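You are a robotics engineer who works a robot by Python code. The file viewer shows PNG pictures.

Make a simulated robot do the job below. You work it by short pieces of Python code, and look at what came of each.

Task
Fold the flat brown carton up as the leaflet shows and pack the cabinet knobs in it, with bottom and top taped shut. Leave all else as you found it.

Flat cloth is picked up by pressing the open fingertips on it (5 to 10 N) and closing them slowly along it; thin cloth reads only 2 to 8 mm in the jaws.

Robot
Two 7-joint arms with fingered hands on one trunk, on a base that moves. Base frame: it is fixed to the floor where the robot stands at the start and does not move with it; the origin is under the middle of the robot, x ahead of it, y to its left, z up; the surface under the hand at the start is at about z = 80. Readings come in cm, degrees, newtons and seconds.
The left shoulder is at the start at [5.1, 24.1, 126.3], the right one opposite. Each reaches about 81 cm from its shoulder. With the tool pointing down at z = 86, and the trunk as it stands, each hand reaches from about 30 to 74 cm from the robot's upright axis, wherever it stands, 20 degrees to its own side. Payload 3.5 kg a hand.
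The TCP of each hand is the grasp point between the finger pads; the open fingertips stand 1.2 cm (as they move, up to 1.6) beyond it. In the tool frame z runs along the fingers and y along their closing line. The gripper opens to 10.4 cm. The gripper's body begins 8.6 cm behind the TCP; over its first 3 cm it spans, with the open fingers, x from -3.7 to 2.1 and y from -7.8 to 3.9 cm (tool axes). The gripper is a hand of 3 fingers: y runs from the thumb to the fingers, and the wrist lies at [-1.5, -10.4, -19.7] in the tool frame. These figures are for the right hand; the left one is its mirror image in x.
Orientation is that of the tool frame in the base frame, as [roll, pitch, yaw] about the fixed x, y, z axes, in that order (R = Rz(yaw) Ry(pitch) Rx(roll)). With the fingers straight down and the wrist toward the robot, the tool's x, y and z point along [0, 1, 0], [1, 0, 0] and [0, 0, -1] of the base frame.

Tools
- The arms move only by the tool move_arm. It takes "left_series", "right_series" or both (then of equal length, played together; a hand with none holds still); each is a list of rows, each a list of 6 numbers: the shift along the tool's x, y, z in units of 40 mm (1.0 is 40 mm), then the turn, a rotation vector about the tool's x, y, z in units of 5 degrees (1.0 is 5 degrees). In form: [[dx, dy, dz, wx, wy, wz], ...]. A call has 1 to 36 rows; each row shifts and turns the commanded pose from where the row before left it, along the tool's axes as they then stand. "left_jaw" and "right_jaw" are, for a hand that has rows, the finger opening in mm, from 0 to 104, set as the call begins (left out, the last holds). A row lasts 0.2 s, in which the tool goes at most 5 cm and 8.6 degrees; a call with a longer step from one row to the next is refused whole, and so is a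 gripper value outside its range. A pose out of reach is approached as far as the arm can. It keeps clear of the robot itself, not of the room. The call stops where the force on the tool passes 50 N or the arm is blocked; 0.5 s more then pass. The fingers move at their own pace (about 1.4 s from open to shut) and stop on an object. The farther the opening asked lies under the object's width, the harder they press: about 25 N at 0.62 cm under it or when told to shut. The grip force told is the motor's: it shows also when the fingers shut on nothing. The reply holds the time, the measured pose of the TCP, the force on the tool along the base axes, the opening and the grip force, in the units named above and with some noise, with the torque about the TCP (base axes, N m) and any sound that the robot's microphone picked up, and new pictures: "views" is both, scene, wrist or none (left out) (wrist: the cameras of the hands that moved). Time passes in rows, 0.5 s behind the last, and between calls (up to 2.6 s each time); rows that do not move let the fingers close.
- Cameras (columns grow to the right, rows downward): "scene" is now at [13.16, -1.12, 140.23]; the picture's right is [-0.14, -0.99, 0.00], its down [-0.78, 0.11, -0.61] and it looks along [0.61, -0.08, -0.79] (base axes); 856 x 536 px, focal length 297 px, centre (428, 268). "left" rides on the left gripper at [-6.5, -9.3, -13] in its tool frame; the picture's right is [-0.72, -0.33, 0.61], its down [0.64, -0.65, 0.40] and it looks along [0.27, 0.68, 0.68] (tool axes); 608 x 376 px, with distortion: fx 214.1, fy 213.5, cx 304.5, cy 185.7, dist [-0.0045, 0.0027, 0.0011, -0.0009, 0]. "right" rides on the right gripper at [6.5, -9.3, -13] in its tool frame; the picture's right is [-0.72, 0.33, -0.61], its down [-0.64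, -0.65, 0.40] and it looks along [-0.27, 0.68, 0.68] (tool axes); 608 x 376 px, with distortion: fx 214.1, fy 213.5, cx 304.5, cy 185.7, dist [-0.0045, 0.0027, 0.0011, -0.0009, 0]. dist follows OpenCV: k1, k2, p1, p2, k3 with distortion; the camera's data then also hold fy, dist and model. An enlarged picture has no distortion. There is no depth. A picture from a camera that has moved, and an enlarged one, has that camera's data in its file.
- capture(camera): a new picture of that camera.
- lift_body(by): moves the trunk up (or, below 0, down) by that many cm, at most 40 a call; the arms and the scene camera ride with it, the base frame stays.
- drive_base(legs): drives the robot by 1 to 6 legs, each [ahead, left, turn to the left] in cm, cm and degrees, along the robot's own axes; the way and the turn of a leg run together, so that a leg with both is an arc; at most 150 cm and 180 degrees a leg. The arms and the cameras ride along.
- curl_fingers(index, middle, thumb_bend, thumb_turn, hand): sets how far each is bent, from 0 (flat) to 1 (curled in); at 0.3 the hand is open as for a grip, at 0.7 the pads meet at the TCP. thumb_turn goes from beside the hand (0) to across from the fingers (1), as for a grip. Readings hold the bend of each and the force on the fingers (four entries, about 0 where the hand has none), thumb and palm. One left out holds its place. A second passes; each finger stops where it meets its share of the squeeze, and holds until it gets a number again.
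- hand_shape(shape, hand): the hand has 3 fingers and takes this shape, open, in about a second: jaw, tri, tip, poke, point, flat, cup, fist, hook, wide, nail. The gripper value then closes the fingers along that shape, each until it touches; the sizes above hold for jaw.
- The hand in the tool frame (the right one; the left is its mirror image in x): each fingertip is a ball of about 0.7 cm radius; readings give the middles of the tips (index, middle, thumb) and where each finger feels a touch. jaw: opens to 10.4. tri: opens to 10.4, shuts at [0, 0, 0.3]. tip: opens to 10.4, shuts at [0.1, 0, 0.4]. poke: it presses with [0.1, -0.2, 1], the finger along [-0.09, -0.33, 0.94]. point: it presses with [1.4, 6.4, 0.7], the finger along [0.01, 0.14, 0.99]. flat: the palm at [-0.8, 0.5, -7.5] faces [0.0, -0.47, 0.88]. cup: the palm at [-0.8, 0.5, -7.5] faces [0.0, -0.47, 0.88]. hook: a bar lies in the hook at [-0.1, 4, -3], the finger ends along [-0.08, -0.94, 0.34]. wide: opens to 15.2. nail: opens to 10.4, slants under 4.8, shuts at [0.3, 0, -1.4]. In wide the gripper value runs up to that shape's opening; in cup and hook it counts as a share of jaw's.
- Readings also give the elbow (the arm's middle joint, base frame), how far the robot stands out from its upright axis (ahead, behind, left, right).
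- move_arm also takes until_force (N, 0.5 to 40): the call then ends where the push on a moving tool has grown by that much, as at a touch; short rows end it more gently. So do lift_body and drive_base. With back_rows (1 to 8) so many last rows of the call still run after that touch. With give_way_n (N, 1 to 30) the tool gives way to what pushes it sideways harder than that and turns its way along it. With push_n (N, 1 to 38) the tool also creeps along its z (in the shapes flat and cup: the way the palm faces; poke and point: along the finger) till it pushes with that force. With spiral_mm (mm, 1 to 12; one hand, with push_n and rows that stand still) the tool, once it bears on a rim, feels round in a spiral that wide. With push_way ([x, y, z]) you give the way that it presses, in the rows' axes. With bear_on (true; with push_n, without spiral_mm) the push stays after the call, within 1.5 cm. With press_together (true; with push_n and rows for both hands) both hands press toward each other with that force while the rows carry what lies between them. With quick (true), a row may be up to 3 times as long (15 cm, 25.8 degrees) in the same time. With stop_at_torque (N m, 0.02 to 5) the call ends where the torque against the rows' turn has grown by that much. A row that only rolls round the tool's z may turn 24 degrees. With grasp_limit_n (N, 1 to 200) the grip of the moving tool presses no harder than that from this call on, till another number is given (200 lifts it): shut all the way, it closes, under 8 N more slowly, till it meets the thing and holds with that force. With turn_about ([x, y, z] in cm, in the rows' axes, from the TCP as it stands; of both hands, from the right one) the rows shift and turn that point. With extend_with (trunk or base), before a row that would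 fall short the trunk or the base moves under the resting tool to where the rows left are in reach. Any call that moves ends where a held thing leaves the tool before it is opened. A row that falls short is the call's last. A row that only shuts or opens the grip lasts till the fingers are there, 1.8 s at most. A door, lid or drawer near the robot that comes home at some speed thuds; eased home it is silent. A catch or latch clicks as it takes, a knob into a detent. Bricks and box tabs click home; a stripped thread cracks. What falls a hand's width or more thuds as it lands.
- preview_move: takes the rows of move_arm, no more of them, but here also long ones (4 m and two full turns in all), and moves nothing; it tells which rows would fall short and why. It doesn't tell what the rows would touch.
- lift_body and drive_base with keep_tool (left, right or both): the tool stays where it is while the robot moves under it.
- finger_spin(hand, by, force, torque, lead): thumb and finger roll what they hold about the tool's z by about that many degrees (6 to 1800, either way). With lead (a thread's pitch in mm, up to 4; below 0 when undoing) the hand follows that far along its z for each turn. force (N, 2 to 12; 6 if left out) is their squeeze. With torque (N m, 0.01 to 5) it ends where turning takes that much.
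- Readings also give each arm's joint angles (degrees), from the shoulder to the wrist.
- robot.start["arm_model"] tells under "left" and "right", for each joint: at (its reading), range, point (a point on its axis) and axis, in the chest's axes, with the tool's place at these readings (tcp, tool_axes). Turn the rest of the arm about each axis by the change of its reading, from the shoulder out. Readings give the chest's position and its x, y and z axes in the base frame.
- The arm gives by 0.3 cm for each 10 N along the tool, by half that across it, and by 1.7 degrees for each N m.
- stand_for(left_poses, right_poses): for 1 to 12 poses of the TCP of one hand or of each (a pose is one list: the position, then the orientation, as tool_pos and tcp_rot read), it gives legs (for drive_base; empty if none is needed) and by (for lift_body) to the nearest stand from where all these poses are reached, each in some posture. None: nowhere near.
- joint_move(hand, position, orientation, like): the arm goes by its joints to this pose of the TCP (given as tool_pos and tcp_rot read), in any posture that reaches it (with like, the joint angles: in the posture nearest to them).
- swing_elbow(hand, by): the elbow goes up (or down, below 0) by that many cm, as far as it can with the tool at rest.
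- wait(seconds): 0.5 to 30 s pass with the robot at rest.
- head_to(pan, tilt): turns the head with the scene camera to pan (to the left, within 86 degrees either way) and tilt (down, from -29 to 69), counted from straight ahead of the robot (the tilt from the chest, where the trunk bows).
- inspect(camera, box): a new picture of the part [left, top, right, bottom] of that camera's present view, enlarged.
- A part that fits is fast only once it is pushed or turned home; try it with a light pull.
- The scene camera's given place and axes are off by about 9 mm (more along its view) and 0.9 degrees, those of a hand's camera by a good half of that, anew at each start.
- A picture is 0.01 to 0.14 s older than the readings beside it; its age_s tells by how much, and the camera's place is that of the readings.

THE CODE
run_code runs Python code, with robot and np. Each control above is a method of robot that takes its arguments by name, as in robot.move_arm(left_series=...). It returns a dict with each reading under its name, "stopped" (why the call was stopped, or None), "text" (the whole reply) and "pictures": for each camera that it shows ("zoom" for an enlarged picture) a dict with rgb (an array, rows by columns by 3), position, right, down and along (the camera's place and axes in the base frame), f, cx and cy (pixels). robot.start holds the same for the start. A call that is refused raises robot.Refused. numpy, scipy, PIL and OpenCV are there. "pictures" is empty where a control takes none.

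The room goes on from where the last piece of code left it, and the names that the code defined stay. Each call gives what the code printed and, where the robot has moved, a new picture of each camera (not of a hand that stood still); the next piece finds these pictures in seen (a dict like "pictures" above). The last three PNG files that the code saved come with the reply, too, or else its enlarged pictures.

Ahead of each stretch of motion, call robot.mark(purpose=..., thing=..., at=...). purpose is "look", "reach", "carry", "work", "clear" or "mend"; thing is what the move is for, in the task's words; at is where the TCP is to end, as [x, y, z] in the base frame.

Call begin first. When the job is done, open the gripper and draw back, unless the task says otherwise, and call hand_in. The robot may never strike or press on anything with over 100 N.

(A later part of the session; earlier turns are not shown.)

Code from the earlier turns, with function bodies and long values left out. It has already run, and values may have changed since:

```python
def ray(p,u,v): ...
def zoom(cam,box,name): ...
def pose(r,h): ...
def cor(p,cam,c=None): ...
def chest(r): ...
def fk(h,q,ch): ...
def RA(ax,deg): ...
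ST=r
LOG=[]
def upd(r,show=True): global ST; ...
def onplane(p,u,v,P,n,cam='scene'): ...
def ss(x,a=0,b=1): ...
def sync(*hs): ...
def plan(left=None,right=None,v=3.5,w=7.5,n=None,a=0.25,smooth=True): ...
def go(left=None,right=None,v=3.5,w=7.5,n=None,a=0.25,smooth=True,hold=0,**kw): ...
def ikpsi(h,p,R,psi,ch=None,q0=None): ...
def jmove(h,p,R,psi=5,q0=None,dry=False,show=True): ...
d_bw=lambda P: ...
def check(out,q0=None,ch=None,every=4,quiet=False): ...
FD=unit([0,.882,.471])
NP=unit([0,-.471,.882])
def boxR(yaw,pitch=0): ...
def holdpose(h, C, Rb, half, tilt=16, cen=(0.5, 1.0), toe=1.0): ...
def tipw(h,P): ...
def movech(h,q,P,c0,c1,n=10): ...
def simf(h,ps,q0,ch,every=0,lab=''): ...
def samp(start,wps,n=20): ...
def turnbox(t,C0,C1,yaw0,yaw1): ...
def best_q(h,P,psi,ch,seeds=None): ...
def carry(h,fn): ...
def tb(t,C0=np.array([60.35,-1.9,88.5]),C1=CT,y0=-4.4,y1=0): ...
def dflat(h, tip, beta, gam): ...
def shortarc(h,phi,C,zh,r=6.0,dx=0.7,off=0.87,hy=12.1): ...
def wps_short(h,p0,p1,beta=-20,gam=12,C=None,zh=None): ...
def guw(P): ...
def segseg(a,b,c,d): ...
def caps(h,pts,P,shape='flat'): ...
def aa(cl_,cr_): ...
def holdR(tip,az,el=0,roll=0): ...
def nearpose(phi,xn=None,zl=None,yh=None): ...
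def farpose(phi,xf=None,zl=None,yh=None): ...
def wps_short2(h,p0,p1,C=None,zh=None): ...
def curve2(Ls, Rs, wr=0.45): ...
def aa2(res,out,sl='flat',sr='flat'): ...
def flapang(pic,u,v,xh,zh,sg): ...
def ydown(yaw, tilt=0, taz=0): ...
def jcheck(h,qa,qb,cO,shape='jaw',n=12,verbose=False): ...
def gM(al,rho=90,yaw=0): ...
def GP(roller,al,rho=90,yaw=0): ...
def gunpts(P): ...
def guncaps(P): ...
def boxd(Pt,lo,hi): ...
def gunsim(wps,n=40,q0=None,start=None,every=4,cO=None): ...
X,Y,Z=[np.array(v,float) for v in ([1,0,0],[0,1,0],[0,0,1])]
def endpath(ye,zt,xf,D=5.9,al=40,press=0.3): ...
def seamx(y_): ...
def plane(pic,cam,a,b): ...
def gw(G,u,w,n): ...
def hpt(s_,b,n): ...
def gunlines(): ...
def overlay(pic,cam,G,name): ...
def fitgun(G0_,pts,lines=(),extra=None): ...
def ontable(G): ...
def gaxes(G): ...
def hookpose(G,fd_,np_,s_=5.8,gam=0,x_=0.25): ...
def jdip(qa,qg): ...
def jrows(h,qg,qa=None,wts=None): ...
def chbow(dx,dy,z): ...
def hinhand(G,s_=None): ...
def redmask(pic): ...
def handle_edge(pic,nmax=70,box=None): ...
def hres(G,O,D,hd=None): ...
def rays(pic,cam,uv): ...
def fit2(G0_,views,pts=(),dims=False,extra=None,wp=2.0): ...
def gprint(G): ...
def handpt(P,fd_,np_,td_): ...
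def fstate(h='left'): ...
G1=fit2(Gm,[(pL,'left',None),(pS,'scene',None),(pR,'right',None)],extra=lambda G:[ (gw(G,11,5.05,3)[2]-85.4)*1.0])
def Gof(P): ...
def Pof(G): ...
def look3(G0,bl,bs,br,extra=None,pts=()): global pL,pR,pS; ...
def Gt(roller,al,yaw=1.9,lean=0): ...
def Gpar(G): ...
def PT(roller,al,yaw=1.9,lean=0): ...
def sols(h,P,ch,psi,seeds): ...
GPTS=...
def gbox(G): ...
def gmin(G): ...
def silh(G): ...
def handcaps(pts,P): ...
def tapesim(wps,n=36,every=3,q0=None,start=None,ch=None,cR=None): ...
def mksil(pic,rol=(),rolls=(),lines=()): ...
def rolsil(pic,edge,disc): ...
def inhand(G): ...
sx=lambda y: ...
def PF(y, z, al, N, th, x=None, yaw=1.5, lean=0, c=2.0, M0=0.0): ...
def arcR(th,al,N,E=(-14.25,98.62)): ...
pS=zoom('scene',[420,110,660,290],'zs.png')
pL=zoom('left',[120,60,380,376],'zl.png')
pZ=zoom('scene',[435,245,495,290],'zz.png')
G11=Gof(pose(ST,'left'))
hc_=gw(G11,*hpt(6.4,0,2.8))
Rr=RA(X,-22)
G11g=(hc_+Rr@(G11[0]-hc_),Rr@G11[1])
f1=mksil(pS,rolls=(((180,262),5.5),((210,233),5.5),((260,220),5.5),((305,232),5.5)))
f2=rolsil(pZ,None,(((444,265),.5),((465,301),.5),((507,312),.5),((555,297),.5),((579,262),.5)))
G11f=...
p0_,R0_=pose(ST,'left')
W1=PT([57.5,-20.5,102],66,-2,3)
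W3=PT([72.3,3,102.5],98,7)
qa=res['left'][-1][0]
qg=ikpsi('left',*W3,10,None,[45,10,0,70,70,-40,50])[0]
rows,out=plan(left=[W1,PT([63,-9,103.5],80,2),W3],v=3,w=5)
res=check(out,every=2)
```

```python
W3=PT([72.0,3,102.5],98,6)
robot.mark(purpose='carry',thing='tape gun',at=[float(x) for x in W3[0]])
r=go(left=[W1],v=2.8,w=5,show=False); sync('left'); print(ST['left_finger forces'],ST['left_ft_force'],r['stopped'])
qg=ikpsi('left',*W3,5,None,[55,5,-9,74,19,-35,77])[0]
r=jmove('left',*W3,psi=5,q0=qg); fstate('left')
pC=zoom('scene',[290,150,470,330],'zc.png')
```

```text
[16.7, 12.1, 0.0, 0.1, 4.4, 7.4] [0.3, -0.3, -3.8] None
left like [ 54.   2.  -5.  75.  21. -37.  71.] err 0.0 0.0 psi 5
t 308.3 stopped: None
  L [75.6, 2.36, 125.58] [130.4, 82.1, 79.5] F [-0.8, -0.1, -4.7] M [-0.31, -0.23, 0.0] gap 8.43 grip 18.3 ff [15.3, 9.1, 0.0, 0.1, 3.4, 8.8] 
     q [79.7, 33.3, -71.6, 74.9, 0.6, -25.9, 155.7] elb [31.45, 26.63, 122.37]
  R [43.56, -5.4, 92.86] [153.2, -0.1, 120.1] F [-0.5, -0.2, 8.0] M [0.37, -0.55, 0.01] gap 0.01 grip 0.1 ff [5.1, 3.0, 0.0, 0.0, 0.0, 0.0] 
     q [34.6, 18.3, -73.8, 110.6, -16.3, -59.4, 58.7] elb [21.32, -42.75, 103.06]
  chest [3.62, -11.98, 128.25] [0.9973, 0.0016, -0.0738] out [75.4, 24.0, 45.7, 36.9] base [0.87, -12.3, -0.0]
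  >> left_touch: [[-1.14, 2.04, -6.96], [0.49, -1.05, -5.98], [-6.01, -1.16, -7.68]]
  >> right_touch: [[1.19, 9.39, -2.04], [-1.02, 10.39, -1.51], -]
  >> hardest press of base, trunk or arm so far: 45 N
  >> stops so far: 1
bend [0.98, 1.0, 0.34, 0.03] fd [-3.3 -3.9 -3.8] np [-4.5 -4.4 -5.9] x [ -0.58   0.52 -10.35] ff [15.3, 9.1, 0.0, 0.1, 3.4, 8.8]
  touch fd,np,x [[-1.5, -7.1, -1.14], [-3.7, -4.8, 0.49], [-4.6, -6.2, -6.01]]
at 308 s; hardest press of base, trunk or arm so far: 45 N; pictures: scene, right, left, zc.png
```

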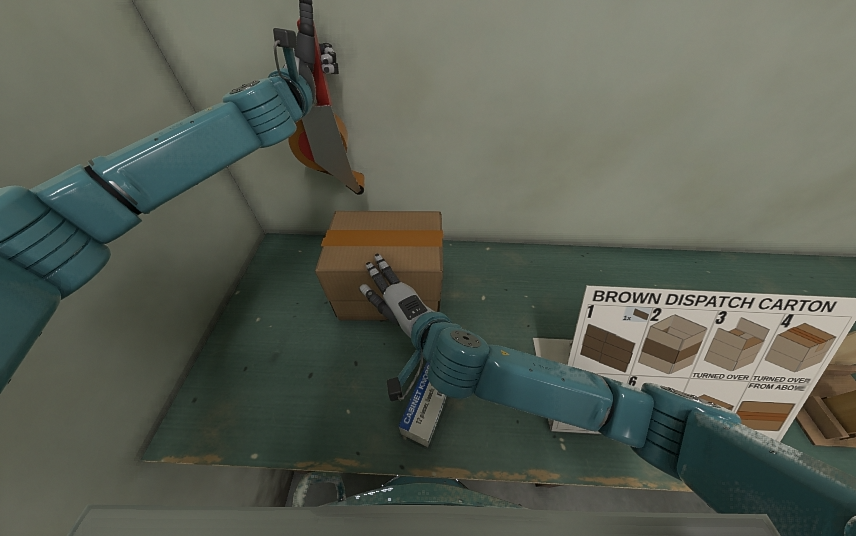

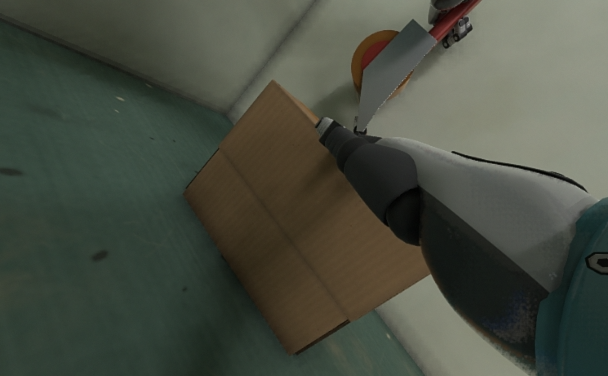

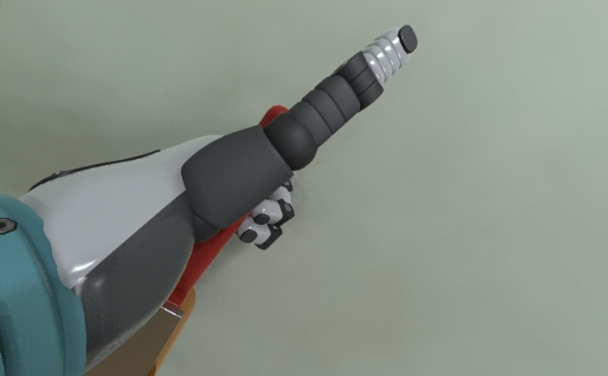

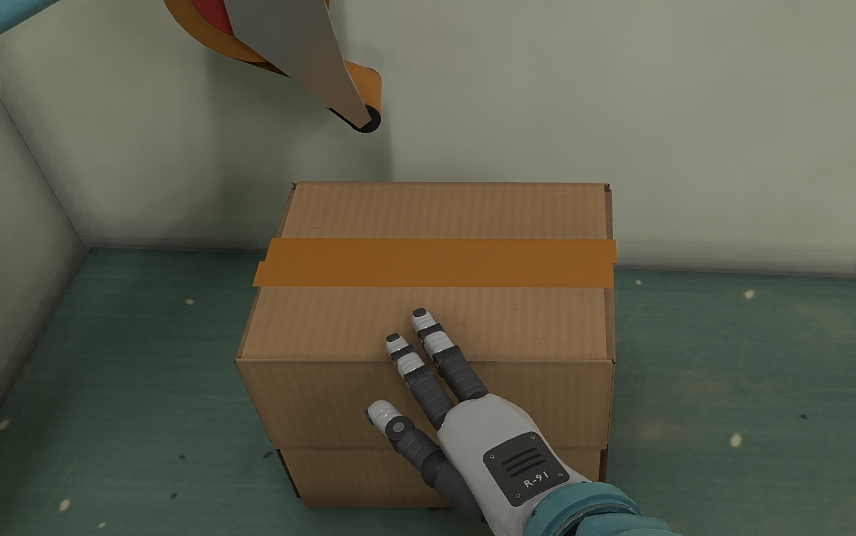

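```python
r=robot.swing_elbow(hand='left',by=-11); upd(r); 
pS=zoom('scene',[270,95,400,205],'zs.png'); pR=zoom('right',[330,0,500,145],'zr.png'); pL=zoom('left',[120,60,380,376],'zl.png'); pZ=zoom('scene',[335,162,385,202],'zz.png')
G12=Gof(pose(ST,'left')); overlay(pS,'scene',G12,'zs.png'); overlay(pR,'right',G12,'zr.png'); overlay(pZ,'scene',G12,'zz.png')
```

```text
t 310.1 stopped: None
  L [75.59, 2.39, 125.59] [132.0, 82.7, 81.2] F [0.1, -0.7, -4.1] M [-0.3, -0.26, 0.0] gap 8.42 grip 16.8 ff [14.9, 8.6, 0.0, 0.0, 3.4, 7.7] 
     q [56.6, 11.3, -18.0, 74.8, 20.1, -33.1, 87.0] elb [30.71, 17.1, 112.07]
  R [43.58, -5.45, 92.99] [153.1, -0.2, 120.1] F [0.3, -0.1, 9.6] M [0.42, -0.59, -0.04] gap 9.62 grip 0.2 ff [6.0, 3.7, 0.0, 0.1, 0.1, 0.0] 
     q [34.8, 18.2, -73.7, 110.8, -16.2, -59.6, 58.6] elb [21.46, -42.9, 103.02]
  chest [3.53, -11.93, 128.19] [0.9972, 0.0016, -0.0743] out [75.4, 24.0, 35.5, 36.9] base [0.87, -12.29, -0.0]
  >> left_touch: [[-1.18, 2.11, -7.04], [0.43, -1.09, -6.01], [-5.98, -1.2, -7.68]]
  >> right_touch: [[1.24, 9.33, -1.9], [-1.15, 10.31, -1.39], -]
  >> hardest press of base, trunk or arm so far: 45 N
  >> stops so far: 1
at 310 s; hardest press of base, trunk or arm so far: 45 N; pictures: scene, right, zs.png, zr.png, zz.png
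```

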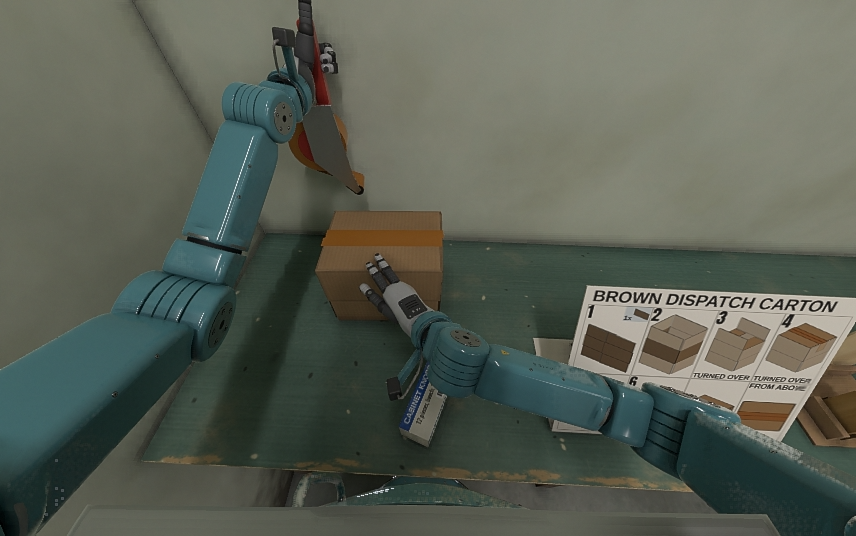

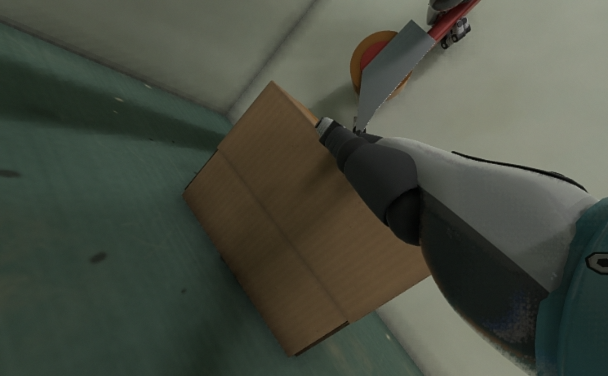

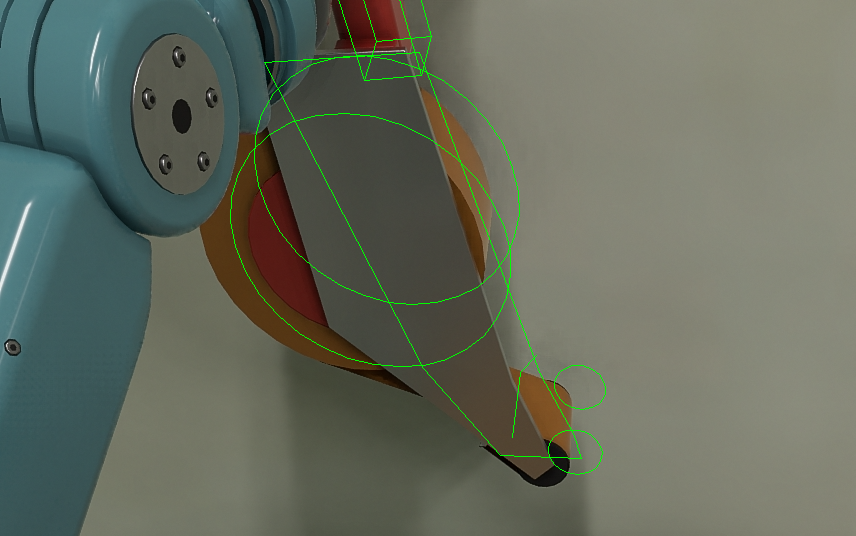

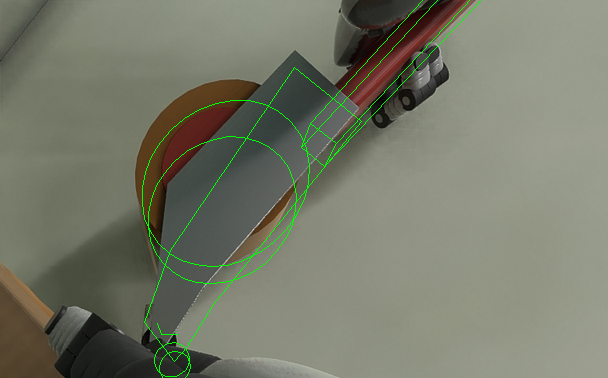

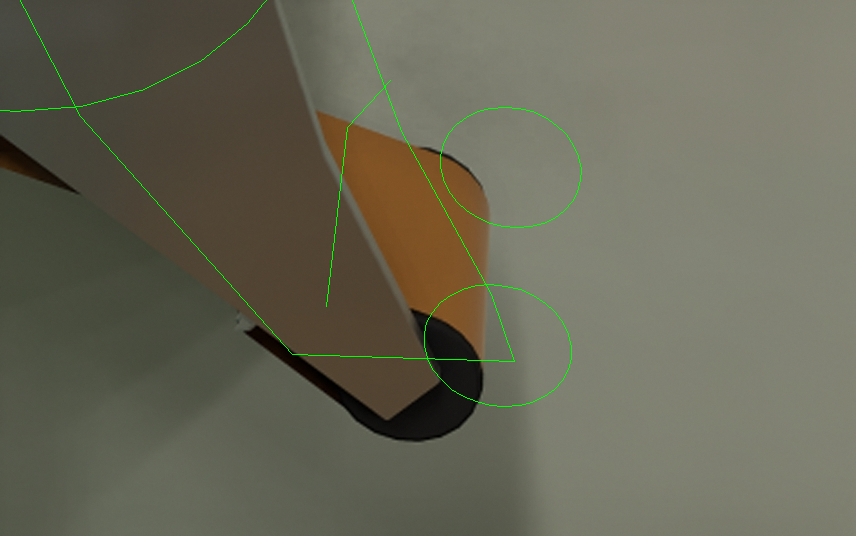

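```python
f1=mksil(pS,rolls=(((200,230),.5),((230,305),.5),((310,358),.5),((490,190),5.5),((460,115),5.5)))
f2=rolsil(pZ,((488,215),(483,365)),(((352,415),.5),((385,436),.5),((420,441),.5),((465,422),.5),((483,378),.5),((465,335),.5),((415,309),.5),((440,151),5.7),((478,182),5.7)))
G12f=fit2((G12[0]+[-1,1.4,0],G12[1]),[(pL,'left',[200,180,330,310]),(pL,'left',[300,40,360,90])],pts=[(pR,'right',(358,109),(18.11,.34,0)),(pS,'scene',(405,52),(18.11,.34,0)),(pR,'right',(295,50),(18.67,5.91,0))],extra=lambda G:f1(G)+f2(G))
print(Gpar(G12),Gpar(G12f),np.round(f1(G12f),2),np.round(f2(G12f),2)); inhand(G12f); gprint(G12f)
overlay(pS,'scene',G12f,'zs.png'); overlay(pR,'right',G12f,'zr.png'); overlay(pL,'left',G12f,'zl.png')
```

```text
n [70, 36] rms [0.37, 0.33] dims 
(array([ 72.12,   2.98, 102.51]), np.float64(98.1), np.float64(5.9), np.float64(-0.1)) (array([ 71.95,   4.75, 102.12]), np.float64(95.9), np.float64(11.3), np.float64(-8.4)) [ 0.12 -0.84 -1.53  0.57  1.25] [-0.26  1.07  0.02  0.14  0.22 -0.04 -0.11  0.67  1.48 -0.82  0.7 ]
2 [-6.29 -6.11  5.49] 6.4 [-6.74 -6.74  1.16] 12 [-7.32 -7.55 -4.35] a [-0.1  -0.14 -0.98] b [-0.   -0.99  0.15] n [ 0.99 -0.02 -0.1 ]
a [-0.15 -0.    0.99] n [0.97 0.19 0.15] {'roller': [72.0, 4.7, 102.1], 'roll0': [66.8, 10.0, 112.1], 'roll1': [71.7, 11.0, 112.8], 'hbase': [68.6, 7.8, 118.6], 'hend': [66.7, 7.8, 131.4], 'plateB': [66.0, 5.8, 119.5], 'plateT': [68.3, 7.4, 102.2]}
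at 310 s; hardest press of base, trunk or arm so far: 45 N; pictures: zs.png, zr.png, zl.png
```

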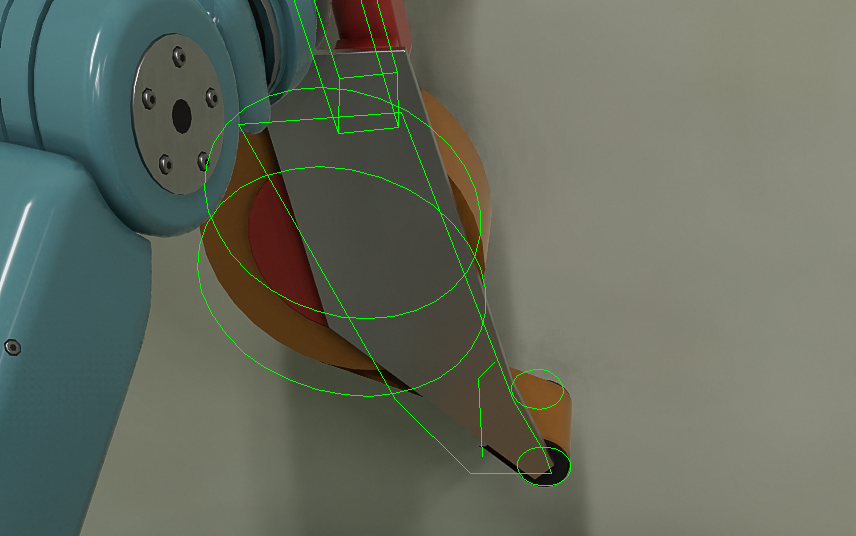

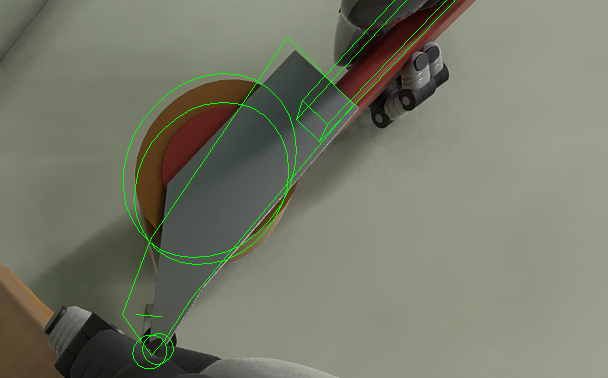

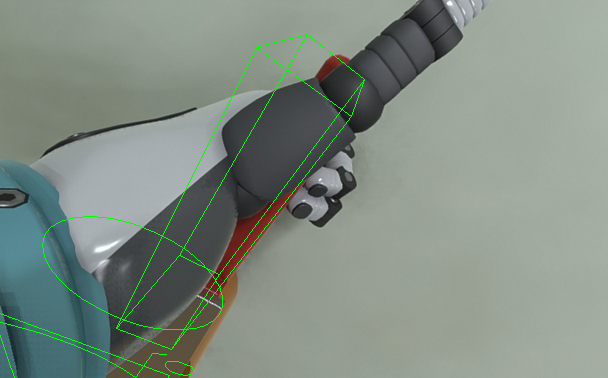

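```python
def seat(G,w=3,fd=-3.1,np_=-5.95): h_=hinhand2(G); return [w*(h_[0]-fd),w*(h_[1]-np_)]
def hinhand2(G,s_=6.9):
    p_,R_=pose(ST,'left'); c_=R_.T@(gw(G,*hpt(s_,0,2.8))-p_); return np.array([c_@FD,c_@NP,c_[0]])
def rollsil(pic,cam,rolls):
    pc=cor(pic,cam)
    def f(G):
        o=[]
        for uv,n in rolls:
            O,d=ray(pc,*uv); nn=G[1][:,2]; Pq=O+d*((gw(G,11,5.05,n)-O)@nn)/(d@nn); o.append(np.linalg.norm(Pq-gw(G,11,5.05,n))-5.4)
        return o
    return f
f3=rollsil(pR,'right',(((240,79),.5),((180,100),.5),((137,165),.5),((143,220),.5)))
f2=rolsil(pZ,None,(((352,415),.5),((385,436),.5),((420,441),.5),((465,422),.5),((483,378),.5),((440,151),5.7),((478,182),5.7)))
G12f=fit2((G12[0]+[0,1.4,0],G12[1]),[],pts=[(pR,'right',(358,109),(18.11,.34,0)),(pS,'scene',(405,52),(18.11,.34,0))],extra=lambda G:f1(G)+f2(G)+f3(G)+seat(G))
print(Gpar(G12),Gpar(G12f),np.round(f1(G12f),2),np.round(f2(G12f),2),np.round(f3(G12f),2)); inhand(G12f); gprint(G12f)
overlay(pS,'scene',G12f,'zs.png'); overlay(pR,'right',G12f,'zr.png'); overlay(pL,'left',G12f,'zl.png')
```

```text
n [] rms [] dims 
(array([ 72.12,   2.98, 102.51]), np.float64(98.1), np.float64(5.9), np.float64(-0.1)) (array([ 71.12,   4.41, 102.45]), np.float64(94.9), np.float64(7.6), np.float64(2.1)) [ 0.06  0.23 -0.01 -0.08  0.16] [-0.07 -0.02  0.01 -0.01  0.07 -0.01 -0.05] [ 0.18 -0.04  0.04  0.3 ]
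2 [-3.52 -5.65  4.94] 6.4 [-3.16 -6.2   0.59] 12 [-2.72 -6.91 -4.95] a [ 0.08 -0.13 -0.99] b [ 0.06 -0.99  0.13] n [1.   0.07 0.07]
a [0.03 0.01 1.  ] n [ 0.99  0.13 -0.04] {'roller': [71.1, 4.4, 102.4], 'roll0': [68.2, 10.1, 113.1], 'roll1': [73.2, 10.7, 112.9], 'hbase': [71.1, 7.8, 119.2], 'hend': [71.5, 8.0, 132.1], 'plateB': [68.5, 6.0, 120.6], 'plateT': [67.7, 7.3, 103.1]}
at 310 s; hardest press of base, trunk or arm so far: 45 N; pictures: zs.png, zr.png, zl.png
```

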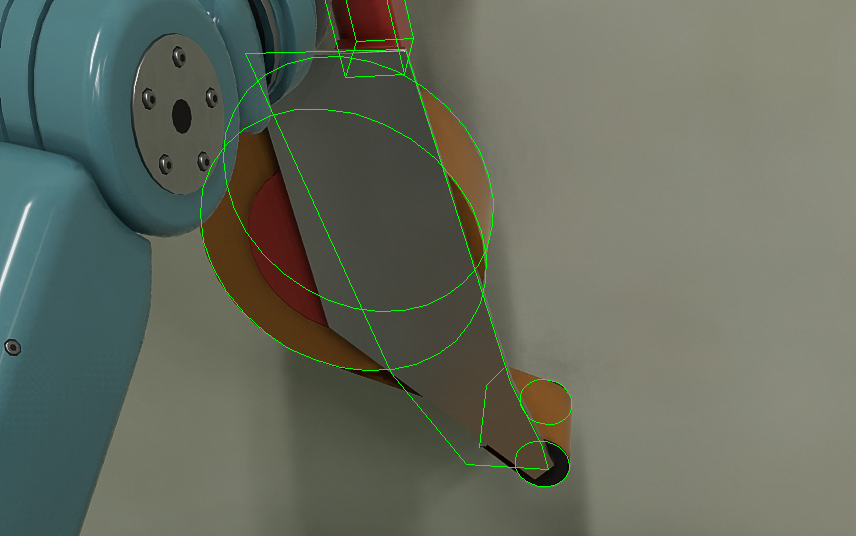

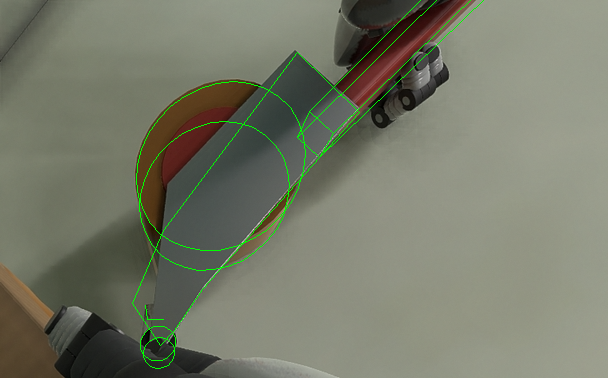

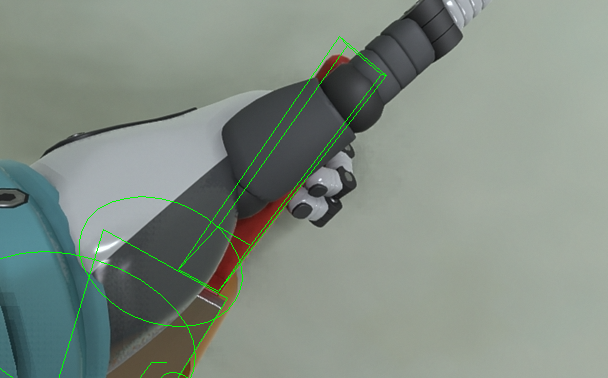

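```python
sync()
p0_,R0_=pose(ST,'left'); GH=(R0_.T@(G12f[0]-p0_),R0_.T@G12f[1])
cs={nm:onplane(pC,*uv,[0,0,98.7],Z) for nm,uv in dict(nl=(235,360),fl=(293,182),fr=(611,184),nr=(616,362)).items()}
print({k:np.round(v,2).tolist() for k,v in cs.items()})
C0=sum(cs.values())/4-[0,0,5.0]; ex=(cs['fl']+cs['fr']-cs['nl']-cs['nr']); ey=(cs['fl']+cs['nl']-cs['fr']-cs['nr'])
Y0=(np.degrees(np.arctan2(ex[1],ex[0]))+np.degrees(np.arctan2(-ey[0],ey[1])))/2; print(C0,Y0,np.linalg.norm(ex)/2,np.linalg.norm(ey)/2)
C1=np.array([53.5,-2.5,88.8])
def flip1(t):
    a=90*ss(t,0.1,0.88); C=C0+(C1-C0)*ss(t,0.05,0.6); r_=np.radians(a)
    need=80+13.7*np.cos(r_)+8.8*np.sin(r_)
    return np.array([C[0],C[1],need+1.8*min(ss(t,0,0.14),1-ss(t,0.84,1))]),boxR(Y0*(1-ss(t,.1,.8)),a)
C2=np.array([52.0,-2.5,85.0])
def flip2(t):
    a=90*ss(t,0.1,0.88); C=C1+(C2-C1)*ss(t,0.1,0.8); r_=np.radians(a)
    need=80+8.8*np.cos(r_)+5.0*np.sin(r_)
    return np.array([C[0],C[1],need+1.8*min(ss(t,0,0.14),1-ss(t,0.84,1))]),boxR(0,a)
for z in (119.3,124):
    ch=chbow(0.87,-12,z); print('z',z)
    for h in ('left','right'):
        ps=[holdpose(h,*flip1(t),11.8,cen=(0,0)) for t in np.linspace(0,1,20)]
        q0=ikpsi(h,*ps[0],10,ch,[30,10,0,80,60,-30,30] if h=='left' else [30,10,0,80,-60,-30,-30])[0]
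        q1=simf(h,ps,q0,ch,every=5,lab='f1')
        ps=[holdpose(h,*flip1(1),14,cen=(0,0))]; ps=samp(ps[0],[holdpose(h,*flip2(0),14,cen=(0,0))],14)+[holdpose(h,*flip2(t),11.8,cen=(0,0)) for t in np.linspace(0,1,21)]
        simf(h,ps,q1,ch,every=7,lab='f2')
```

```text
{'nl': [48.54, 9.73, 98.7], 'fl': [66.0, 9.72, 98.7], 'fr': [66.47, -14.67, 98.7], 'nr': [48.97, -14.74, 98.7]}
[57.5  -2.49 93.7 ] 0.5736718610752056 17.477952869704897 24.433937191992385
z 119.3
    f1 l [50.2  3.3 97.2] [  2  12   2 129  37 -55  79] psi 14 elb [ 7.7 18.3 89.4] wr [ 32.4  16.  102.3]
    f1 l [ 49.5   3.4 102.5] [  34   15    0  127   45 -113  113] psi 13 elb [23.1 19.7 94.2] wr [ 38.5  16.1 117.3]
    f1 l [53.   3.4 98.9] [  60   28  -27   85   75 -114  131] psi 38 elb [ 30.8  24.9 104.3] wr [ 54.1  16.2 117.2]
    f1 l [53.9  3.4 95.3] [  63   26  -34   72   78 -112  127] psi 42 elb [ 31.9  23.9 105.2] wr [ 57.5  16.2 113.3] {'lwal': 7.2, 'benc': 4.4} 
    f2 l [50.5  5.6 92.3] [ 28  45 -22 117  58 -73 120] psi 52 elb [17.7 32.6 99.1] wr [ 40.3  18.4 107.5]
    f2 l [47.   5.6 89.2] [ -8  39 -15 119  23 -14 105] psi 53 elb [ 3.9 30.5 95.3] wr [29.  18.4 92.8]
    f2 l [47.   3.4 93.6] [  1  39 -13 132  30 -46 113] psi 47 elb [ 7.5 30.7 95.1] wr [ 30.5  16.2 101.7]
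    f2 l [50.5  3.4 95.7] [  47   34  -25  102   71 -104  130] psi 41 elb [ 26.1  27.7 100.8] wr [ 48.1  16.2 113.9]
    f2 l [52.4  3.4 91.5] [  56   26  -31   75   74 -111  126] psi 40 elb [ 30.1  24.  102.5] wr [ 56.   16.2 109.5] {'lwal': -0.2, 'benc': 6.6} 
    f1 r [50.3 -8.5 97.2] [  -2  -23  -10  122 -164   56 -126] psi -30 elb [  5.5 -23.8  91.4] wr [ 32.3 -24.6  99.7]
    f1 r [ 49.5  -8.4 102.5] [  52   12  -42  119 -144   98  -34] psi 36 elb [ 29.9 -40.6  99. ] wr [ 38.6 -21.3 117.3]
    f1 r [53.  -8.4 98.9] [  68    8  -44   78 -109  102  -34] psi 41 elb [ 34.9 -38.2 106. ] wr [ 54.1 -21.2 117.2]
    f1 r [53.9 -8.4 95.3] [ 76  10 -60  64 -92  93 -38] psi 57 elb [ 36.1 -38.8 109.1] wr [ 57.5 -21.2 113.3] {'leaf': -1.5, 'benc': 4.6} ERR 4.9 14.8
    f2 r [ 50.5 -10.6  92.3] [  63   31  -72  113 -137   66  -19] psi 67 elb [ 30.5 -49.4 104.4] wr [ 40.3 -23.4 107.5]
    f2 r [ 47.  -10.6  89.2] [  -1   11  -35  122 -164   43  -67] psi 6 elb [  5.5 -40.4  89.1] wr [ 27.2 -23.9  95.4]
    f2 r [47.  -8.4 93.6] [  -6  -23  -18  125 -164   61 -107] psi -31 elb [  4.  -23.5  91.7] wr [ 30.2 -22.1 101.5]
    f2 r [50.5 -8.4 95.7] [  58   12  -45   95 -120   97  -32] psi 40 elb [ 31.9 -40.4 101.5] wr [ 48.  -21.2 113.9]
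    f2 r [52.4 -8.4 91.5] [ 71  12 -62  67 -94  89 -38] psi 58 elb [ 35.2 -39.7 106.9] wr [ 56.  -21.2 109.5] {'leaf': -3.1, 'benc': 5.1} ERR 11.2 38.0
z 124
    f1 l [50.2  3.3 97.2] [ -1  11   1 120  41 -47  72] psi 14 elb [ 5.7 17.9 94.1] wr [ 32.4  16.  102.3]
    f1 l [ 49.5   3.4 102.5] [  26   14   -1  123   41 -104  107] psi 14 elb [19.2 19.5 97.3] wr [ 38.5  16.1 117.3]
    f1 l [53.   3.4 98.9] [  53   22  -21   80   64 -114  123] psi 31 elb [ 29.1  22.4 106.3] wr [ 54.1  16.2 117.2]
    f1 l [53.9  3.4 95.3] [  57   20  -27   64   66 -112  118] psi 34 elb [ 30.6  21.2 107.7] wr [ 57.5  16.2 113.3] {} 
    f2 l [50.5  5.6 92.3] [ 20  35 -16 110  52 -74 110] psi 41 elb [15.3 28.5 99.9] wr [ 40.3  18.4 107.5]
    f2 l [47.   5.6 89.2] [ -7  35 -18 108  42  -8  82] psi 51 elb [ 3.6 28.7 98.6] wr [29.  18.4 92.8]
    f2 l [47.   3.4 93.6] [ -5  26  -8 123  36 -45  92] psi 32 elb [ 4.4 24.8 96.4] wr [ 30.5  16.2 101.7]
    f2 l [50.5  3.4 95.7] [  38   23  -15   97   57 -108  119] psi 28 elb [ 23.9  23.1 101.6] wr [ 48.1  16.2 113.9]
    f2 l [52.4  3.4 91.5] [  50   18  -21   67   59 -112  115] psi 28 elb [ 28.7  20.3 104.9] wr [ 56.   16.2 109.5] {'lwal': 4.4, 'benc': 6.6} 
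    f1 r [50.3 -8.5 97.2] [  -3  -23   -9  113 -164   46 -126] psi -31 elb [  4.9 -23.9  96.1] wr [ 32.5 -23.3 100.9]
    f1 r [ 49.5  -8.4 102.5] [  41   10  -40  115 -151   92  -43] psi 29 elb [ 25.6 -39.5 100.5] wr [ 38.6 -21.3 117.3]
    f1 r [53.  -8.4 98.9] [  62    7  -44   72 -114   98  -40] psi 39 elb [ 32.9 -37.5 108.9] wr [ 54.1 -21.2 117.2]
    f1 r [53.9 -8.4 95.3] [ 71   7 -60  55 -96  90 -45] psi 55 elb [ 34.6 -37.2 112.3] wr [ 57.5 -21.2 113.3] {'leaf': 1.2} ERR 5.3 15.1
    f2 r [ 50.5 -10.6  92.3] [  56   30  -72  106 -141   61  -24] psi 65 elb [ 28.2 -48.6 106.7] wr [ 40.3 -23.4 107.5]
    f2 r [ 47.  -10.6  89.2] [  -7   -6  -19  104 -161   20 -112] psi -15 elb [  2.4 -32.   94.1] wr [ 29.  -23.4  92.8]
    f2 r [47.  -8.4 93.6] [  -8  -23  -12  116 -164   51 -116] psi -33 elb [  2.5 -23.7  96.4] wr [ 30.1 -22.6 100.9]
    f2 r [50.5 -8.4 95.7] [  49    8  -40   90 -129   96  -41] psi 32 elb [ 28.7 -38.4 103.3] wr [ 48.  -21.2 113.9]
    f2 r [52.4 -8.4 91.5] [ 66   8 -59  58 -99  87 -46] psi 54 elb [ 33.4 -37.6 109.8] wr [ 56.  -21.2 109.5] {'leaf': -0.4, 'benc': 6.6} ERR 5.5 20.7
at 310 s; hardest press of base, trunk or arm so far: 45 N; pictures: none, as the robot has not moved
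```

```python
C1=np.array([54.5,-2.5,88.8]); C2=np.array([51.5,-2.5,85.0]); TL=12
def flipsim(bx,by,z,every=10):
    ch=chbow(bx,by,z); print('base',bx,by,'z',z)
    for h in ('left','right'):
        ps=[holdpose(h,*flip1(t),11.8,tilt=TL,cen=(0,0)) for t in np.linspace(0,1,20)]
        q0=ikpsi(h,*ps[0],5,ch,[10,10,0,120,35,-50,75])[0]; print('   q0',np.round(q0))
        q1=simf(h,ps,q0,ch,every=every,lab='f1')
        ps=[holdpose(h,*flip1(1),14,tilt=TL,cen=(0,0))]; ps=samp(ps[0],[holdpose(h,*flip2(0),14,tilt=TL,cen=(0,0))],10)+[holdpose(h,*flip2(t),11.8,tilt=TL,cen=(0,0)) for t in np.linspace(0,1,20)]
        simf(h,ps,q1,ch,every=every,lab='f2')
flipsim(0.87,-12,120); flipsim(0.87,-12,124); flipsim(-3,-8,120)
```

```text
base 0.87 -12 z 120
   q0 [ -2.   3.   6. 118.  51. -42.  50.]
    f1 l [ 50.    3.4 102.2] [  30   15    0  127   42 -106  109] psi 14 elb [21.4 19.7 94. ] wr [ 38.   16.1 116.2]
    f1 l [54.5  3.4 95.3] [  60   24  -28   74   71 -112  124] psi 37 elb [ 31.2  23.1 104.5] wr [ 56.8  16.2 113.5] {'benc': 5.1} 
    f2 l [48.   5.6 88.8] [ -6  36 -16 113  33  -8  91] psi 51 elb [ 4.3 29.2 95. ] wr [29.8 18.4 91.1]
    f2 l [48.   3.4 96. ] [ 19  33 -11 128  48 -83 117] psi 37 elb [15.4 28.2 95.3] wr [ 36.1  16.2 110. ]
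    f2 l [51.5  3.4 91.5] [  50   24  -24   82   67 -112  124] psi 34 elb [ 28.3  23.4 100.8] wr [ 53.8  16.2 109.7] {'lwal': 2.3, 'benc': 4.9} 
   q0 [  8.   4. -33. 111. -10. -31. 109.]
    f1 r [ 50.1  -8.4 102.2] [ 43   7 -37 119  26 -97 135] psi 26 elb [ 27.  -38.   96.7] wr [ 38.2 -21.3 116.2]
    f1 r [54.5 -8.4 95.3] [ 72   9 -54  66  79 -94 141] psi 50 elb [ 35.3 -38.3 108.1] wr [ 56.8 -21.2 113.5] {'leaf': -1.1, 'benc': 4.5} 
    f2 r [ 48.  -10.6  88.8] [ 24  28 -64 109 -45 -39 171] psi 43 elb [ 16.5 -47.9  93.4] wr [ 29.8 -23.4  91.1]
    f2 r [48.  -8.4 96. ] [ 48  22 -57 121  28 -81 153] psi 47 elb [ 27.3 -45.3  98.8] wr [ 36.1 -21.2 110. ]
    f2 r [51.5 -8.4 91.5] [ 65  12 -55  75  77 -91 144] psi 50 elb [ 33.6 -40.  105. ] wr [ 53.8 -21.2 109.7] {'leaf': -2.8, 'benc': 4.9} 
base 0.87 -12 z 124
   q0 [ -3.   3.   5. 109.  59. -37.  40.]
    f1 l [ 50.    3.4 102.2] [ 23  14   0 123  40 -99 104] psi 14 elb [18.1 19.4 96.8] wr [ 38.   16.1 116.2]
    f1 l [54.5  3.4 95.3] [  55   19  -22   67   61 -112  116] psi 29 elb [ 30.   20.7 106.7] wr [ 56.8  16.2 113.5] {} 
    f2 l [48.   5.6 88.8] [ -4  37 -23 103  54   0  70] psi 54 elb [ 5.1 29.1 98.8] wr [29.8 18.4 91.1]
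    f2 l [48.   3.4 96. ] [ 12  20  -4 123  40 -85 103] psi 22 elb [12.6 22.  95.8] wr [ 36.1  16.2 110. ]
    f2 l [51.5  3.4 91.5] [  45   18  -18   75   57 -112  116] psi 26 elb [ 27.   20.7 103.1] wr [ 53.8  16.2 109.7] {'lwal': 4.3, 'benc': 4.9} 
   q0 [  7.   4. -32. 102. -12. -22. 111.]
    f1 r [ 50.1  -8.4 102.2] [ 38   9 -38 116  24 -90 133] psi 26 elb [ 24.3 -38.8  99.4] wr [ 38.2 -21.3 116.2]
    f1 r [54.5 -8.4 95.3] [ 69   7 -57  59  79 -89 135] psi 53 elb [ 34.2 -37.5 111.4] wr [ 56.8 -21.2 113.5] {'leaf': 1.1} 
    f2 r [ 48.  -10.6  88.8] [ 14  21 -53  99 -53 -27 171] psi 31 elb [ 12.3 -44.8  95.4] wr [ 29.8 -23.4  91.1]
    f2 r [48.  -8.4 96. ] [ 41  22 -56 116  24 -74 148] psi 44 elb [ 24.4 -45.  101. ] wr [ 36.1 -21.2 110. ]
    f2 r [51.5 -8.4 91.5] [ 64  12 -62  67  80 -83 139] psi 57 elb [ 32.8 -39.7 109.2] wr [ 53.8 -21.2 109.7] {'leaf': -0.7, 'benc': 4.9} 
base -3 -8 z 120
   q0 [  5.   4.  -3. 111.  41. -36.  60.]
    f1 l [ 50.    3.4 102.2] [  36   11   -7  119   36 -102  110] psi 13 elb [20.4 21.5 95.1] wr [ 38.   16.1 116.2]
    f1 l [54.5  3.4 95.3] [  66   12  -24   58   59 -112  118] psi 27 elb [ 30.2  21.4 106.3] wr [ 56.8  16.2 113.5] {'benc': 5.9} 
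    f2 l [48.   5.6 88.8] [  2  27 -19 108  30 -14  89] psi 37 elb [ 3.9 29.1 92.4] wr [29.8 18.4 91.1]
    f2 l [48.   3.4 96. ] [ 26  20 -13 120  38 -89 112] psi 24 elb [15.5 25.6 93.5] wr [ 36.1  16.2 110. ]
    f2 l [51.5  3.4 91.5] [  56   14  -22   69   58 -112  120] psi 26 elb [ 27.5  22.2 102.2] wr [ 53.8  16.2 109.7] {'lwal': 3.9, 'benc': 4.9} 
   q0 [ 11.   3. -23. 107.  10. -30.  90.]
    f1 r [ 50.1  -8.4 102.2] [ 44   9 -29 114  31 -95 127] psi 24 elb [ 23.5 -35.5  97.1] wr [ 38.2 -21.3 116.2]
    f1 r [54.5 -8.4 95.3] [ 76   9 -53  52  80 -95 129] psi 51 elb [ 32.3 -34.3 110.2] wr [ 56.8 -21.2 113.5] {'leaf': 2.4, 'benc': 5.7} 
    f2 r [ 48.  -10.6  88.8] [ 21  29 -53 105 -38 -29 165] psi 44 elb [ 11.9 -44.8  93.5] wr [ 29.8 -23.4  91.1]
    f2 r [48.  -8.4 96. ] [ 53  30 -57 116  37 -72 150] psi 55 elb [ 24.1 -45.1 101.6] wr [ 36.1 -21.2 110. ]
    f2 r [51.5 -8.4 91.5] [ 68  12 -53  64  78 -93 134] psi 50 elb [ 30.5 -36.3 106.5] wr [ 53.8 -21.2 109.7] {'leaf': 0.0, 'benc': 4.9}
at 310 s; hardest press of base, trunk or arm so far: 45 N; pictures: none, as the robot has not moved
```

```python
TL=10
flipsim(0.87,-5,124,every=10); flipsim(-3,-6,124,every=10); flipsim(-1,-8,127,every=10)
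print([ (l['time'],l['robot x, y, heading'],l['chest position'][2]) for i,l in enumerate(LOG) if i==0 or np.abs(np.array(l['robot x, y, heading'])-LOG[i-1]['robot x, y, heading']).max()>.5 or abs(l['chest position'][2]-LOG[i-1]['chest position'][2])>1])
```

```text
base 0.87 -5 z 124
   q0 [ -2.   5. -10. 108.  43. -23.  55.]
    f1 l [ 49.9   3.4 102. ] [ 24  11 -13 125  30 -95 111] psi 14 elb [18.6 24.  96.4] wr [ 37.4  16.1 115.6]
    f1 l [54.2  3.4 95.3] [  53   12  -25   71   57 -109  123] psi 26 elb [ 30.3  24.2 105.7] wr [ 55.9  16.2 113.6] {} 
    f2 l [48.   5.6 88.5] [ -3  23 -23 103  16  -4  96] psi 31 elb [ 4.7 29.8 95.5] wr [29.7 18.4 90.2]
    f2 l [47.8  3.4 95.9] [ 15  17 -18 124  30 -81 112] psi 22 elb [13.8 27.3 95.5] wr [ 35.4  16.2 109.4]
    f2 l [51.2  3.4 91.5] [  45   12  -22   79   54 -108  122] psi 24 elb [ 27.2  24.3 102.3] wr [ 52.9  16.2 109.8] {'lwal': 2.0, 'benc': 4.0} 
   q0 [  1.   5. -19. 106.  23. -19.  75.]
    f1 r [ 49.9  -8.4 102. ] [ 28  10 -23 122  26 -92 118] psi 17 elb [ 20.2 -33.   97. ] wr [ 37.6 -21.3 115.6]
    f1 r [54.2 -8.4 95.3] [  58   12  -38   69   65 -100  130] psi 37 elb [ 31.6 -33.6 107.4] wr [ 55.9 -21.2 113.6] {'leaf': 2.2} 
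    f2 r [ 48.  -10.6  88.5] [ -1  17 -28 102 -22  -7 129] psi 21 elb [  5.5 -36.8  94.5] wr [ 29.7 -23.4  90.2]
    f2 r [47.8 -8.4 95.9] [ 26  26 -38 122  27 -74 132] psi 36 elb [ 18.4 -40.5  98.4] wr [ 35.4 -21.2 109.4]
    f2 r [51.2 -8.4 91.5] [  49   12  -34   77   60 -101  130] psi 32 elb [ 28.7 -33.7 103.6] wr [ 52.9 -21.2 109.8] {'leaf': 0.7, 'benc': 4.0} 
base -3 -6 z 124
   q0 [  5.   4.  -7. 101.  48. -25.  50.]
    f1 l [ 49.9   3.4 102. ] [ 29  11 -12 116  32 -92 108] psi 15 elb [17.1 23.3 97.7] wr [ 37.4  16.1 115.6]
    f1 l [54.2  3.4 95.3] [  63   12  -31   54   61 -103  116] psi 32 elb [ 29.   22.9 109.6] wr [ 55.9  16.2 113.6] {} 
    f2 l [48.   5.6 88.5] [  5  25 -26  96  18  -3  98] psi 36 elb [ 4.7 29.6 95.9] wr [29.7 18.4 90.2]
    f2 l [47.8  3.4 95.9] [ 22  22 -21 116  35 -76 114] psi 29 elb [13.3 28.5 97.4] wr [ 35.4  16.2 109.4]
    f2 l [51.2  3.4 91.5] [  53   12  -25   64   55 -104  117] psi 27 elb [ 26.2  23.1 105.3] wr [ 52.9  16.2 109.8] {'lwal': 1.6, 'benc': 4.0} 
   q0 [  8.   3. -19.  98.  25. -19.  73.]
    f1 r [ 49.9  -8.4 102. ] [ 34  10 -25 113  28 -88 119] psi 20 elb [ 19.2 -34.   98.7] wr [ 37.6 -21.3 115.6]
    f1 r [54.2 -8.4 95.3] [ 70   9 -50  50  75 -92 123] psi 49 elb [ 30.5 -32.8 112.2] wr [ 55.9 -21.2 113.6] {'leaf': 4.8} 
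    f2 r [ 48.  -10.6  88.5] [  8  19 -34  95 -39  -9 151] psi 27 elb [  6.4 -38.1  94.8] wr [ 29.7 -23.4  90.2]
    f2 r [47.8 -8.4 95.9] [ 43  32 -54 113  33 -65 144] psi 53 elb [ 20.3 -44.  103.5] wr [ 35.4 -21.2 109.4]
    f2 r [51.2 -8.4 91.5] [ 63  14 -52  61  75 -89 127] psi 50 elb [ 28.6 -35.  108.9] wr [ 52.9 -21.2 109.8] {'leaf': 1.7, 'benc': 4.0} 
base -1 -8 z 127
   q0 [  0.   4.  -4.  97.  64. -25.  32.]
    f1 l [ 49.9   3.4 102. ] [ 22  12  -8 117  33 -89 103] psi 14 elb [15.3 21.8 99.3] wr [ 37.4  16.1 115.6]
    f1 l [54.2  3.4 95.3] [  55   12  -23   58   54 -104  112] psi 26 elb [ 28.6  21.2 109.9] wr [ 55.9  16.2 113.6] {} 
    f2 l [48.   5.6 88.5] [  4  30 -31  91  42   6  78] psi 46 elb [ 5.9 29.6 99.8] wr [29.7 18.4 90.2]
    f2 l [47.8  3.4 95.9] [ 12  12  -9 115  32 -78  99] psi 15 elb [10.6 22.1 97.9] wr [ 35.4  16.2 109.4]
    f2 l [51.2  3.4 91.5] [  46   12  -20   66   51 -104  112] psi 23 elb [ 25.6  21.3 106.3] wr [ 52.9  16.2 109.8] {'lwal': 3.8, 'benc': 4.0} 
   q0 [  6.   3. -24.  93.  17. -12.  80.]
    f1 r [ 49.9  -8.4 102. ] [ 30  10 -30 113  24 -83 121] psi 21 elb [ 18.9 -35.8 100.7] wr [ 37.6 -21.3 115.6]
    f1 r [54.2 -8.4 95.3] [ 65   8 -53  52  75 -88 125] psi 50 elb [ 31.2 -34.2 113.6] wr [ 55.9 -21.2 113.6] {'leaf': 4.7} 
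    f2 r [ 48.  -10.6  88.5] [  3  10 -29  89 -55  -3 158] psi 14 elb [  5.6 -36.   96.8] wr [ 29.7 -23.4  90.2]
    f2 r [47.8 -8.4 95.9] [ 41  30 -60 111  27 -61 148] psi 54 elb [ 21.4 -45.1 105.8] wr [ 35.4 -21.2 109.4]
    f2 r [51.2 -8.4 91.5] [ 60  13 -56  61  75 -84 128] psi 52 elb [ 29.4 -36.3 110.9] wr [ 52.9 -21.2 109.8] {'leaf': 1.8, 'benc': 4.0} 
[(5.2, [0.05, -0.19, -0.1], 126.5), (10.1, [0.05, -0.19, -0.1], 122.02), (122.7, [0.05, -0.19, -0.1], 127.99), (125.7, [0.87, -12.29, -0.0], 127.98), (153.7, [0.87, -12.29, -0.0], 135.11), (240.7, [0.87, -12.29, -0.0], 127.9), (244.0, [0.87, -12.29, -0.0], 119.21), (269.1, [0.87, -12.29, -0.0], 128.37)]
at 310 s; hardest press of base, trunk or arm so far: 45 N; pictures: none, as the robot has not moved
```

```python
def flipsim(bx,by,z,every=10,t1=10,t2=18,c2=(0,2)):
    ch=chbow(bx,by,z); print('base',bx,by,'z',z)
    for h in ('left','right'):
        ps=[holdpose(h,*flip1(t),11.8,tilt=t1,cen=(0,0)) for t in np.linspace(0,1,20)]
        q0=ikpsi(h,*ps[0],5,ch,[10,10,0,120,35,-50,75])[0]; print('   q0',np.round(q0))
        q1=simf(h,ps,q0,ch,every=20,lab='f1')
        ps=[holdpose(h,*flip1(1),14,tilt=t1,cen=(0,0))]; ps=samp(ps[0],[holdpose(h,*flip2(0),14,tilt=t2,cen=c2)],10)+[holdpose(h,*flip2(t),11.8,tilt=t2,cen=c2) for t in np.linspace(0,1,20)]
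        simf(h,ps,q1,ch,every=every,lab='f2')
C1=np.array([54.5,-2.0,88.8]); C2=np.array([50.0,0.5,85.0])
flipsim(0.87,-4,122); flipsim(0.87,-6,124); flipsim(0.87,-6,121,t2=16,c2=(0,3))
```

```text
base 0.87 -4 z 122
   q0 [ -2.   5. -12. 112.  33. -25.  66.]
    f1 l [54.2  3.9 95.3] [  55   12  -25   74   59 -111  126] psi 26 elb [ 31.   25.2 104. ] wr [ 55.9  16.7 113.6] {'lwal': 6.9, 'benc': 6.8} 
    f2 l [48.   6.1 91.4] [ -2  25 -22 118  13 -25 105] psi 31 elb [ 5.5 32.  94. ] wr [30.2 18.9 95.7]
    f2 l [49.   5.3 98. ] [ 28  21 -18 123  40 -94 121] psi 26 elb [19.8 29.9 96.1] wr [ 38.6  18.1 113.1]
    f2 l [52.6  6.4 91.5] [  54   14  -26   68   62 -112  123] psi 29 elb [ 30.4  26.3 103.6] wr [ 56.9  19.2 109.3] {'lwal': 0.3} 
   q0 [  1.   6. -17. 111.  24. -24.  74.]
    f1 r [54.2 -7.9 95.3] [  59   12  -35   73   65 -104  132] psi 34 elb [ 32.  -32.7 105.4] wr [ 55.9 -20.7 113.6] {'leaf': 1.5, 'benc': 6.5} 
    f2 r [ 48.  -10.1  91.4] [  5  27 -34 117  -8 -28 128] psi 32 elb [  8.4 -40.4  94.2] wr [ 30.1 -22.9  95.7]
    f2 r [49.  -6.5 98. ] [ 35  19 -33 120  35 -91 133] psi 31 elb [ 22.9 -36.2  97.3] wr [ 38.6 -19.3 113.1]
    f2 r [52.6 -5.4 91.5] [ 62  12 -48  64  76 -98 134] psi 45 elb [ 32.8 -32.2 106.5] wr [ 56.9 -18.2 109.4] {'leaf': 0.8} 
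base 0.87 -6 z 124
   q0 [ -3.   5.  -8. 108.  47. -25.  51.]
    f1 l [54.2  3.9 95.3] [  53   12  -21   72   55 -111  121] psi 24 elb [ 30.   23.3 105.4] wr [ 55.9  16.7 113.6] {} 
    f2 l [48.   6.1 91.4] [ -4  24 -18 113  26 -21  91] psi 31 elb [ 4.3 29.7 95.9] wr [30.2 18.9 95.7]
    f2 l [49.   5.3 98. ] [ 23  19 -13 121  39 -93 114] psi 23 elb [17.5 27.1 97.1] wr [ 38.6  18.1 113.1]
    f2 l [52.6  6.4 91.5] [  52   14  -22   64   58 -112  117] psi 27 elb [ 29.7  24.3 105.2] wr [ 56.9  19.2 109.3] {'lwal': 3.4} 
   q0 [  2.   5. -21. 105.  18. -19.  80.]
    f1 r [54.2 -7.9 95.3] [ 60  12 -43  68  69 -97 132] psi 41 elb [ 32.1 -34.4 108.2] wr [ 55.9 -20.7 113.6] {'leaf': 1.9} 
    f2 r [ 48.  -10.1  91.4] [  8  27 -41 112 -20 -28 141] psi 34 elb [  9.8 -42.1  96.2] wr [ 30.1 -22.9  95.7]
    f2 r [49.  -6.5 98. ] [ 38  21 -42 117  35 -83 139] psi 38 elb [ 23.6 -39.3 100.5] wr [ 38.6 -19.3 113.1]
    f2 r [52.6 -5.4 91.5] [ 65  10 -56  57  81 -91 132] psi 52 elb [ 33.1 -33.  109.6] wr [ 56.9 -18.2 109.4] {'leaf': 0.4} 
base 0.87 -6 z 121
   q0 [ -2.   5.  -8. 115.  39. -29.  60.]
    f1 l [54.2  3.9 95.3] [  56   16  -25   76   62 -112  127] psi 29 elb [ 31.2  24.9 103.5] wr [ 55.9  16.7 113.6] {'lwal': 6.8, 'benc': 5.9} 
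    f2 l [48.   6.1 92.2] [ -3  28 -18 121  18 -24 103] psi 35 elb [ 5.1 31.5 93.7] wr [30.  18.9 95.8]
    f2 l [49.5  5.3 98.6] [ 29  25 -16 124  44 -93 121] psi 29 elb [20.1 30.  96. ] wr [ 38.6  18.1 113.3]
    f2 l [53.4  6.4 91.5] [  55   17  -26   69   64 -112  122] psi 31 elb [ 30.6  25.8 103.1] wr [ 57.   19.2 109.5] {'lwal': 0.6, 'benc': 7.9} 
   q0 [  2.   6. -22. 112.  13. -25.  86.]
    f1 r [54.2 -7.9 95.3] [  62   12  -40   73   69 -102  135] psi 39 elb [ 33.  -34.5 105.5] wr [ 55.9 -20.7 113.6] {'leaf': 0.1, 'benc': 5.5} 
    f2 r [ 48.  -10.1  92.2] [ 10  29 -42 119 -19 -33 141] psi 36 elb [ 10.8 -43.2  93.7] wr [ 30.  -22.9  95.8]
    f2 r [49.5 -6.5 98.6] [ 41  20 -40 120  35 -89 139] psi 36 elb [ 25.2 -38.5  97.9] wr [ 38.6 -19.3 113.3]
    f2 r [53.4 -5.4 91.5] [ 67  12 -54  63  80 -93 136] psi 51 elb [ 33.9 -33.8 107. ] wr [ 57.  -18.2 109.5] {'leaf': -0.5, 'benc': 7.8}
at 310 s; hardest press of base, trunk or arm so far: 45 N; pictures: none, as the robot has not moved
```

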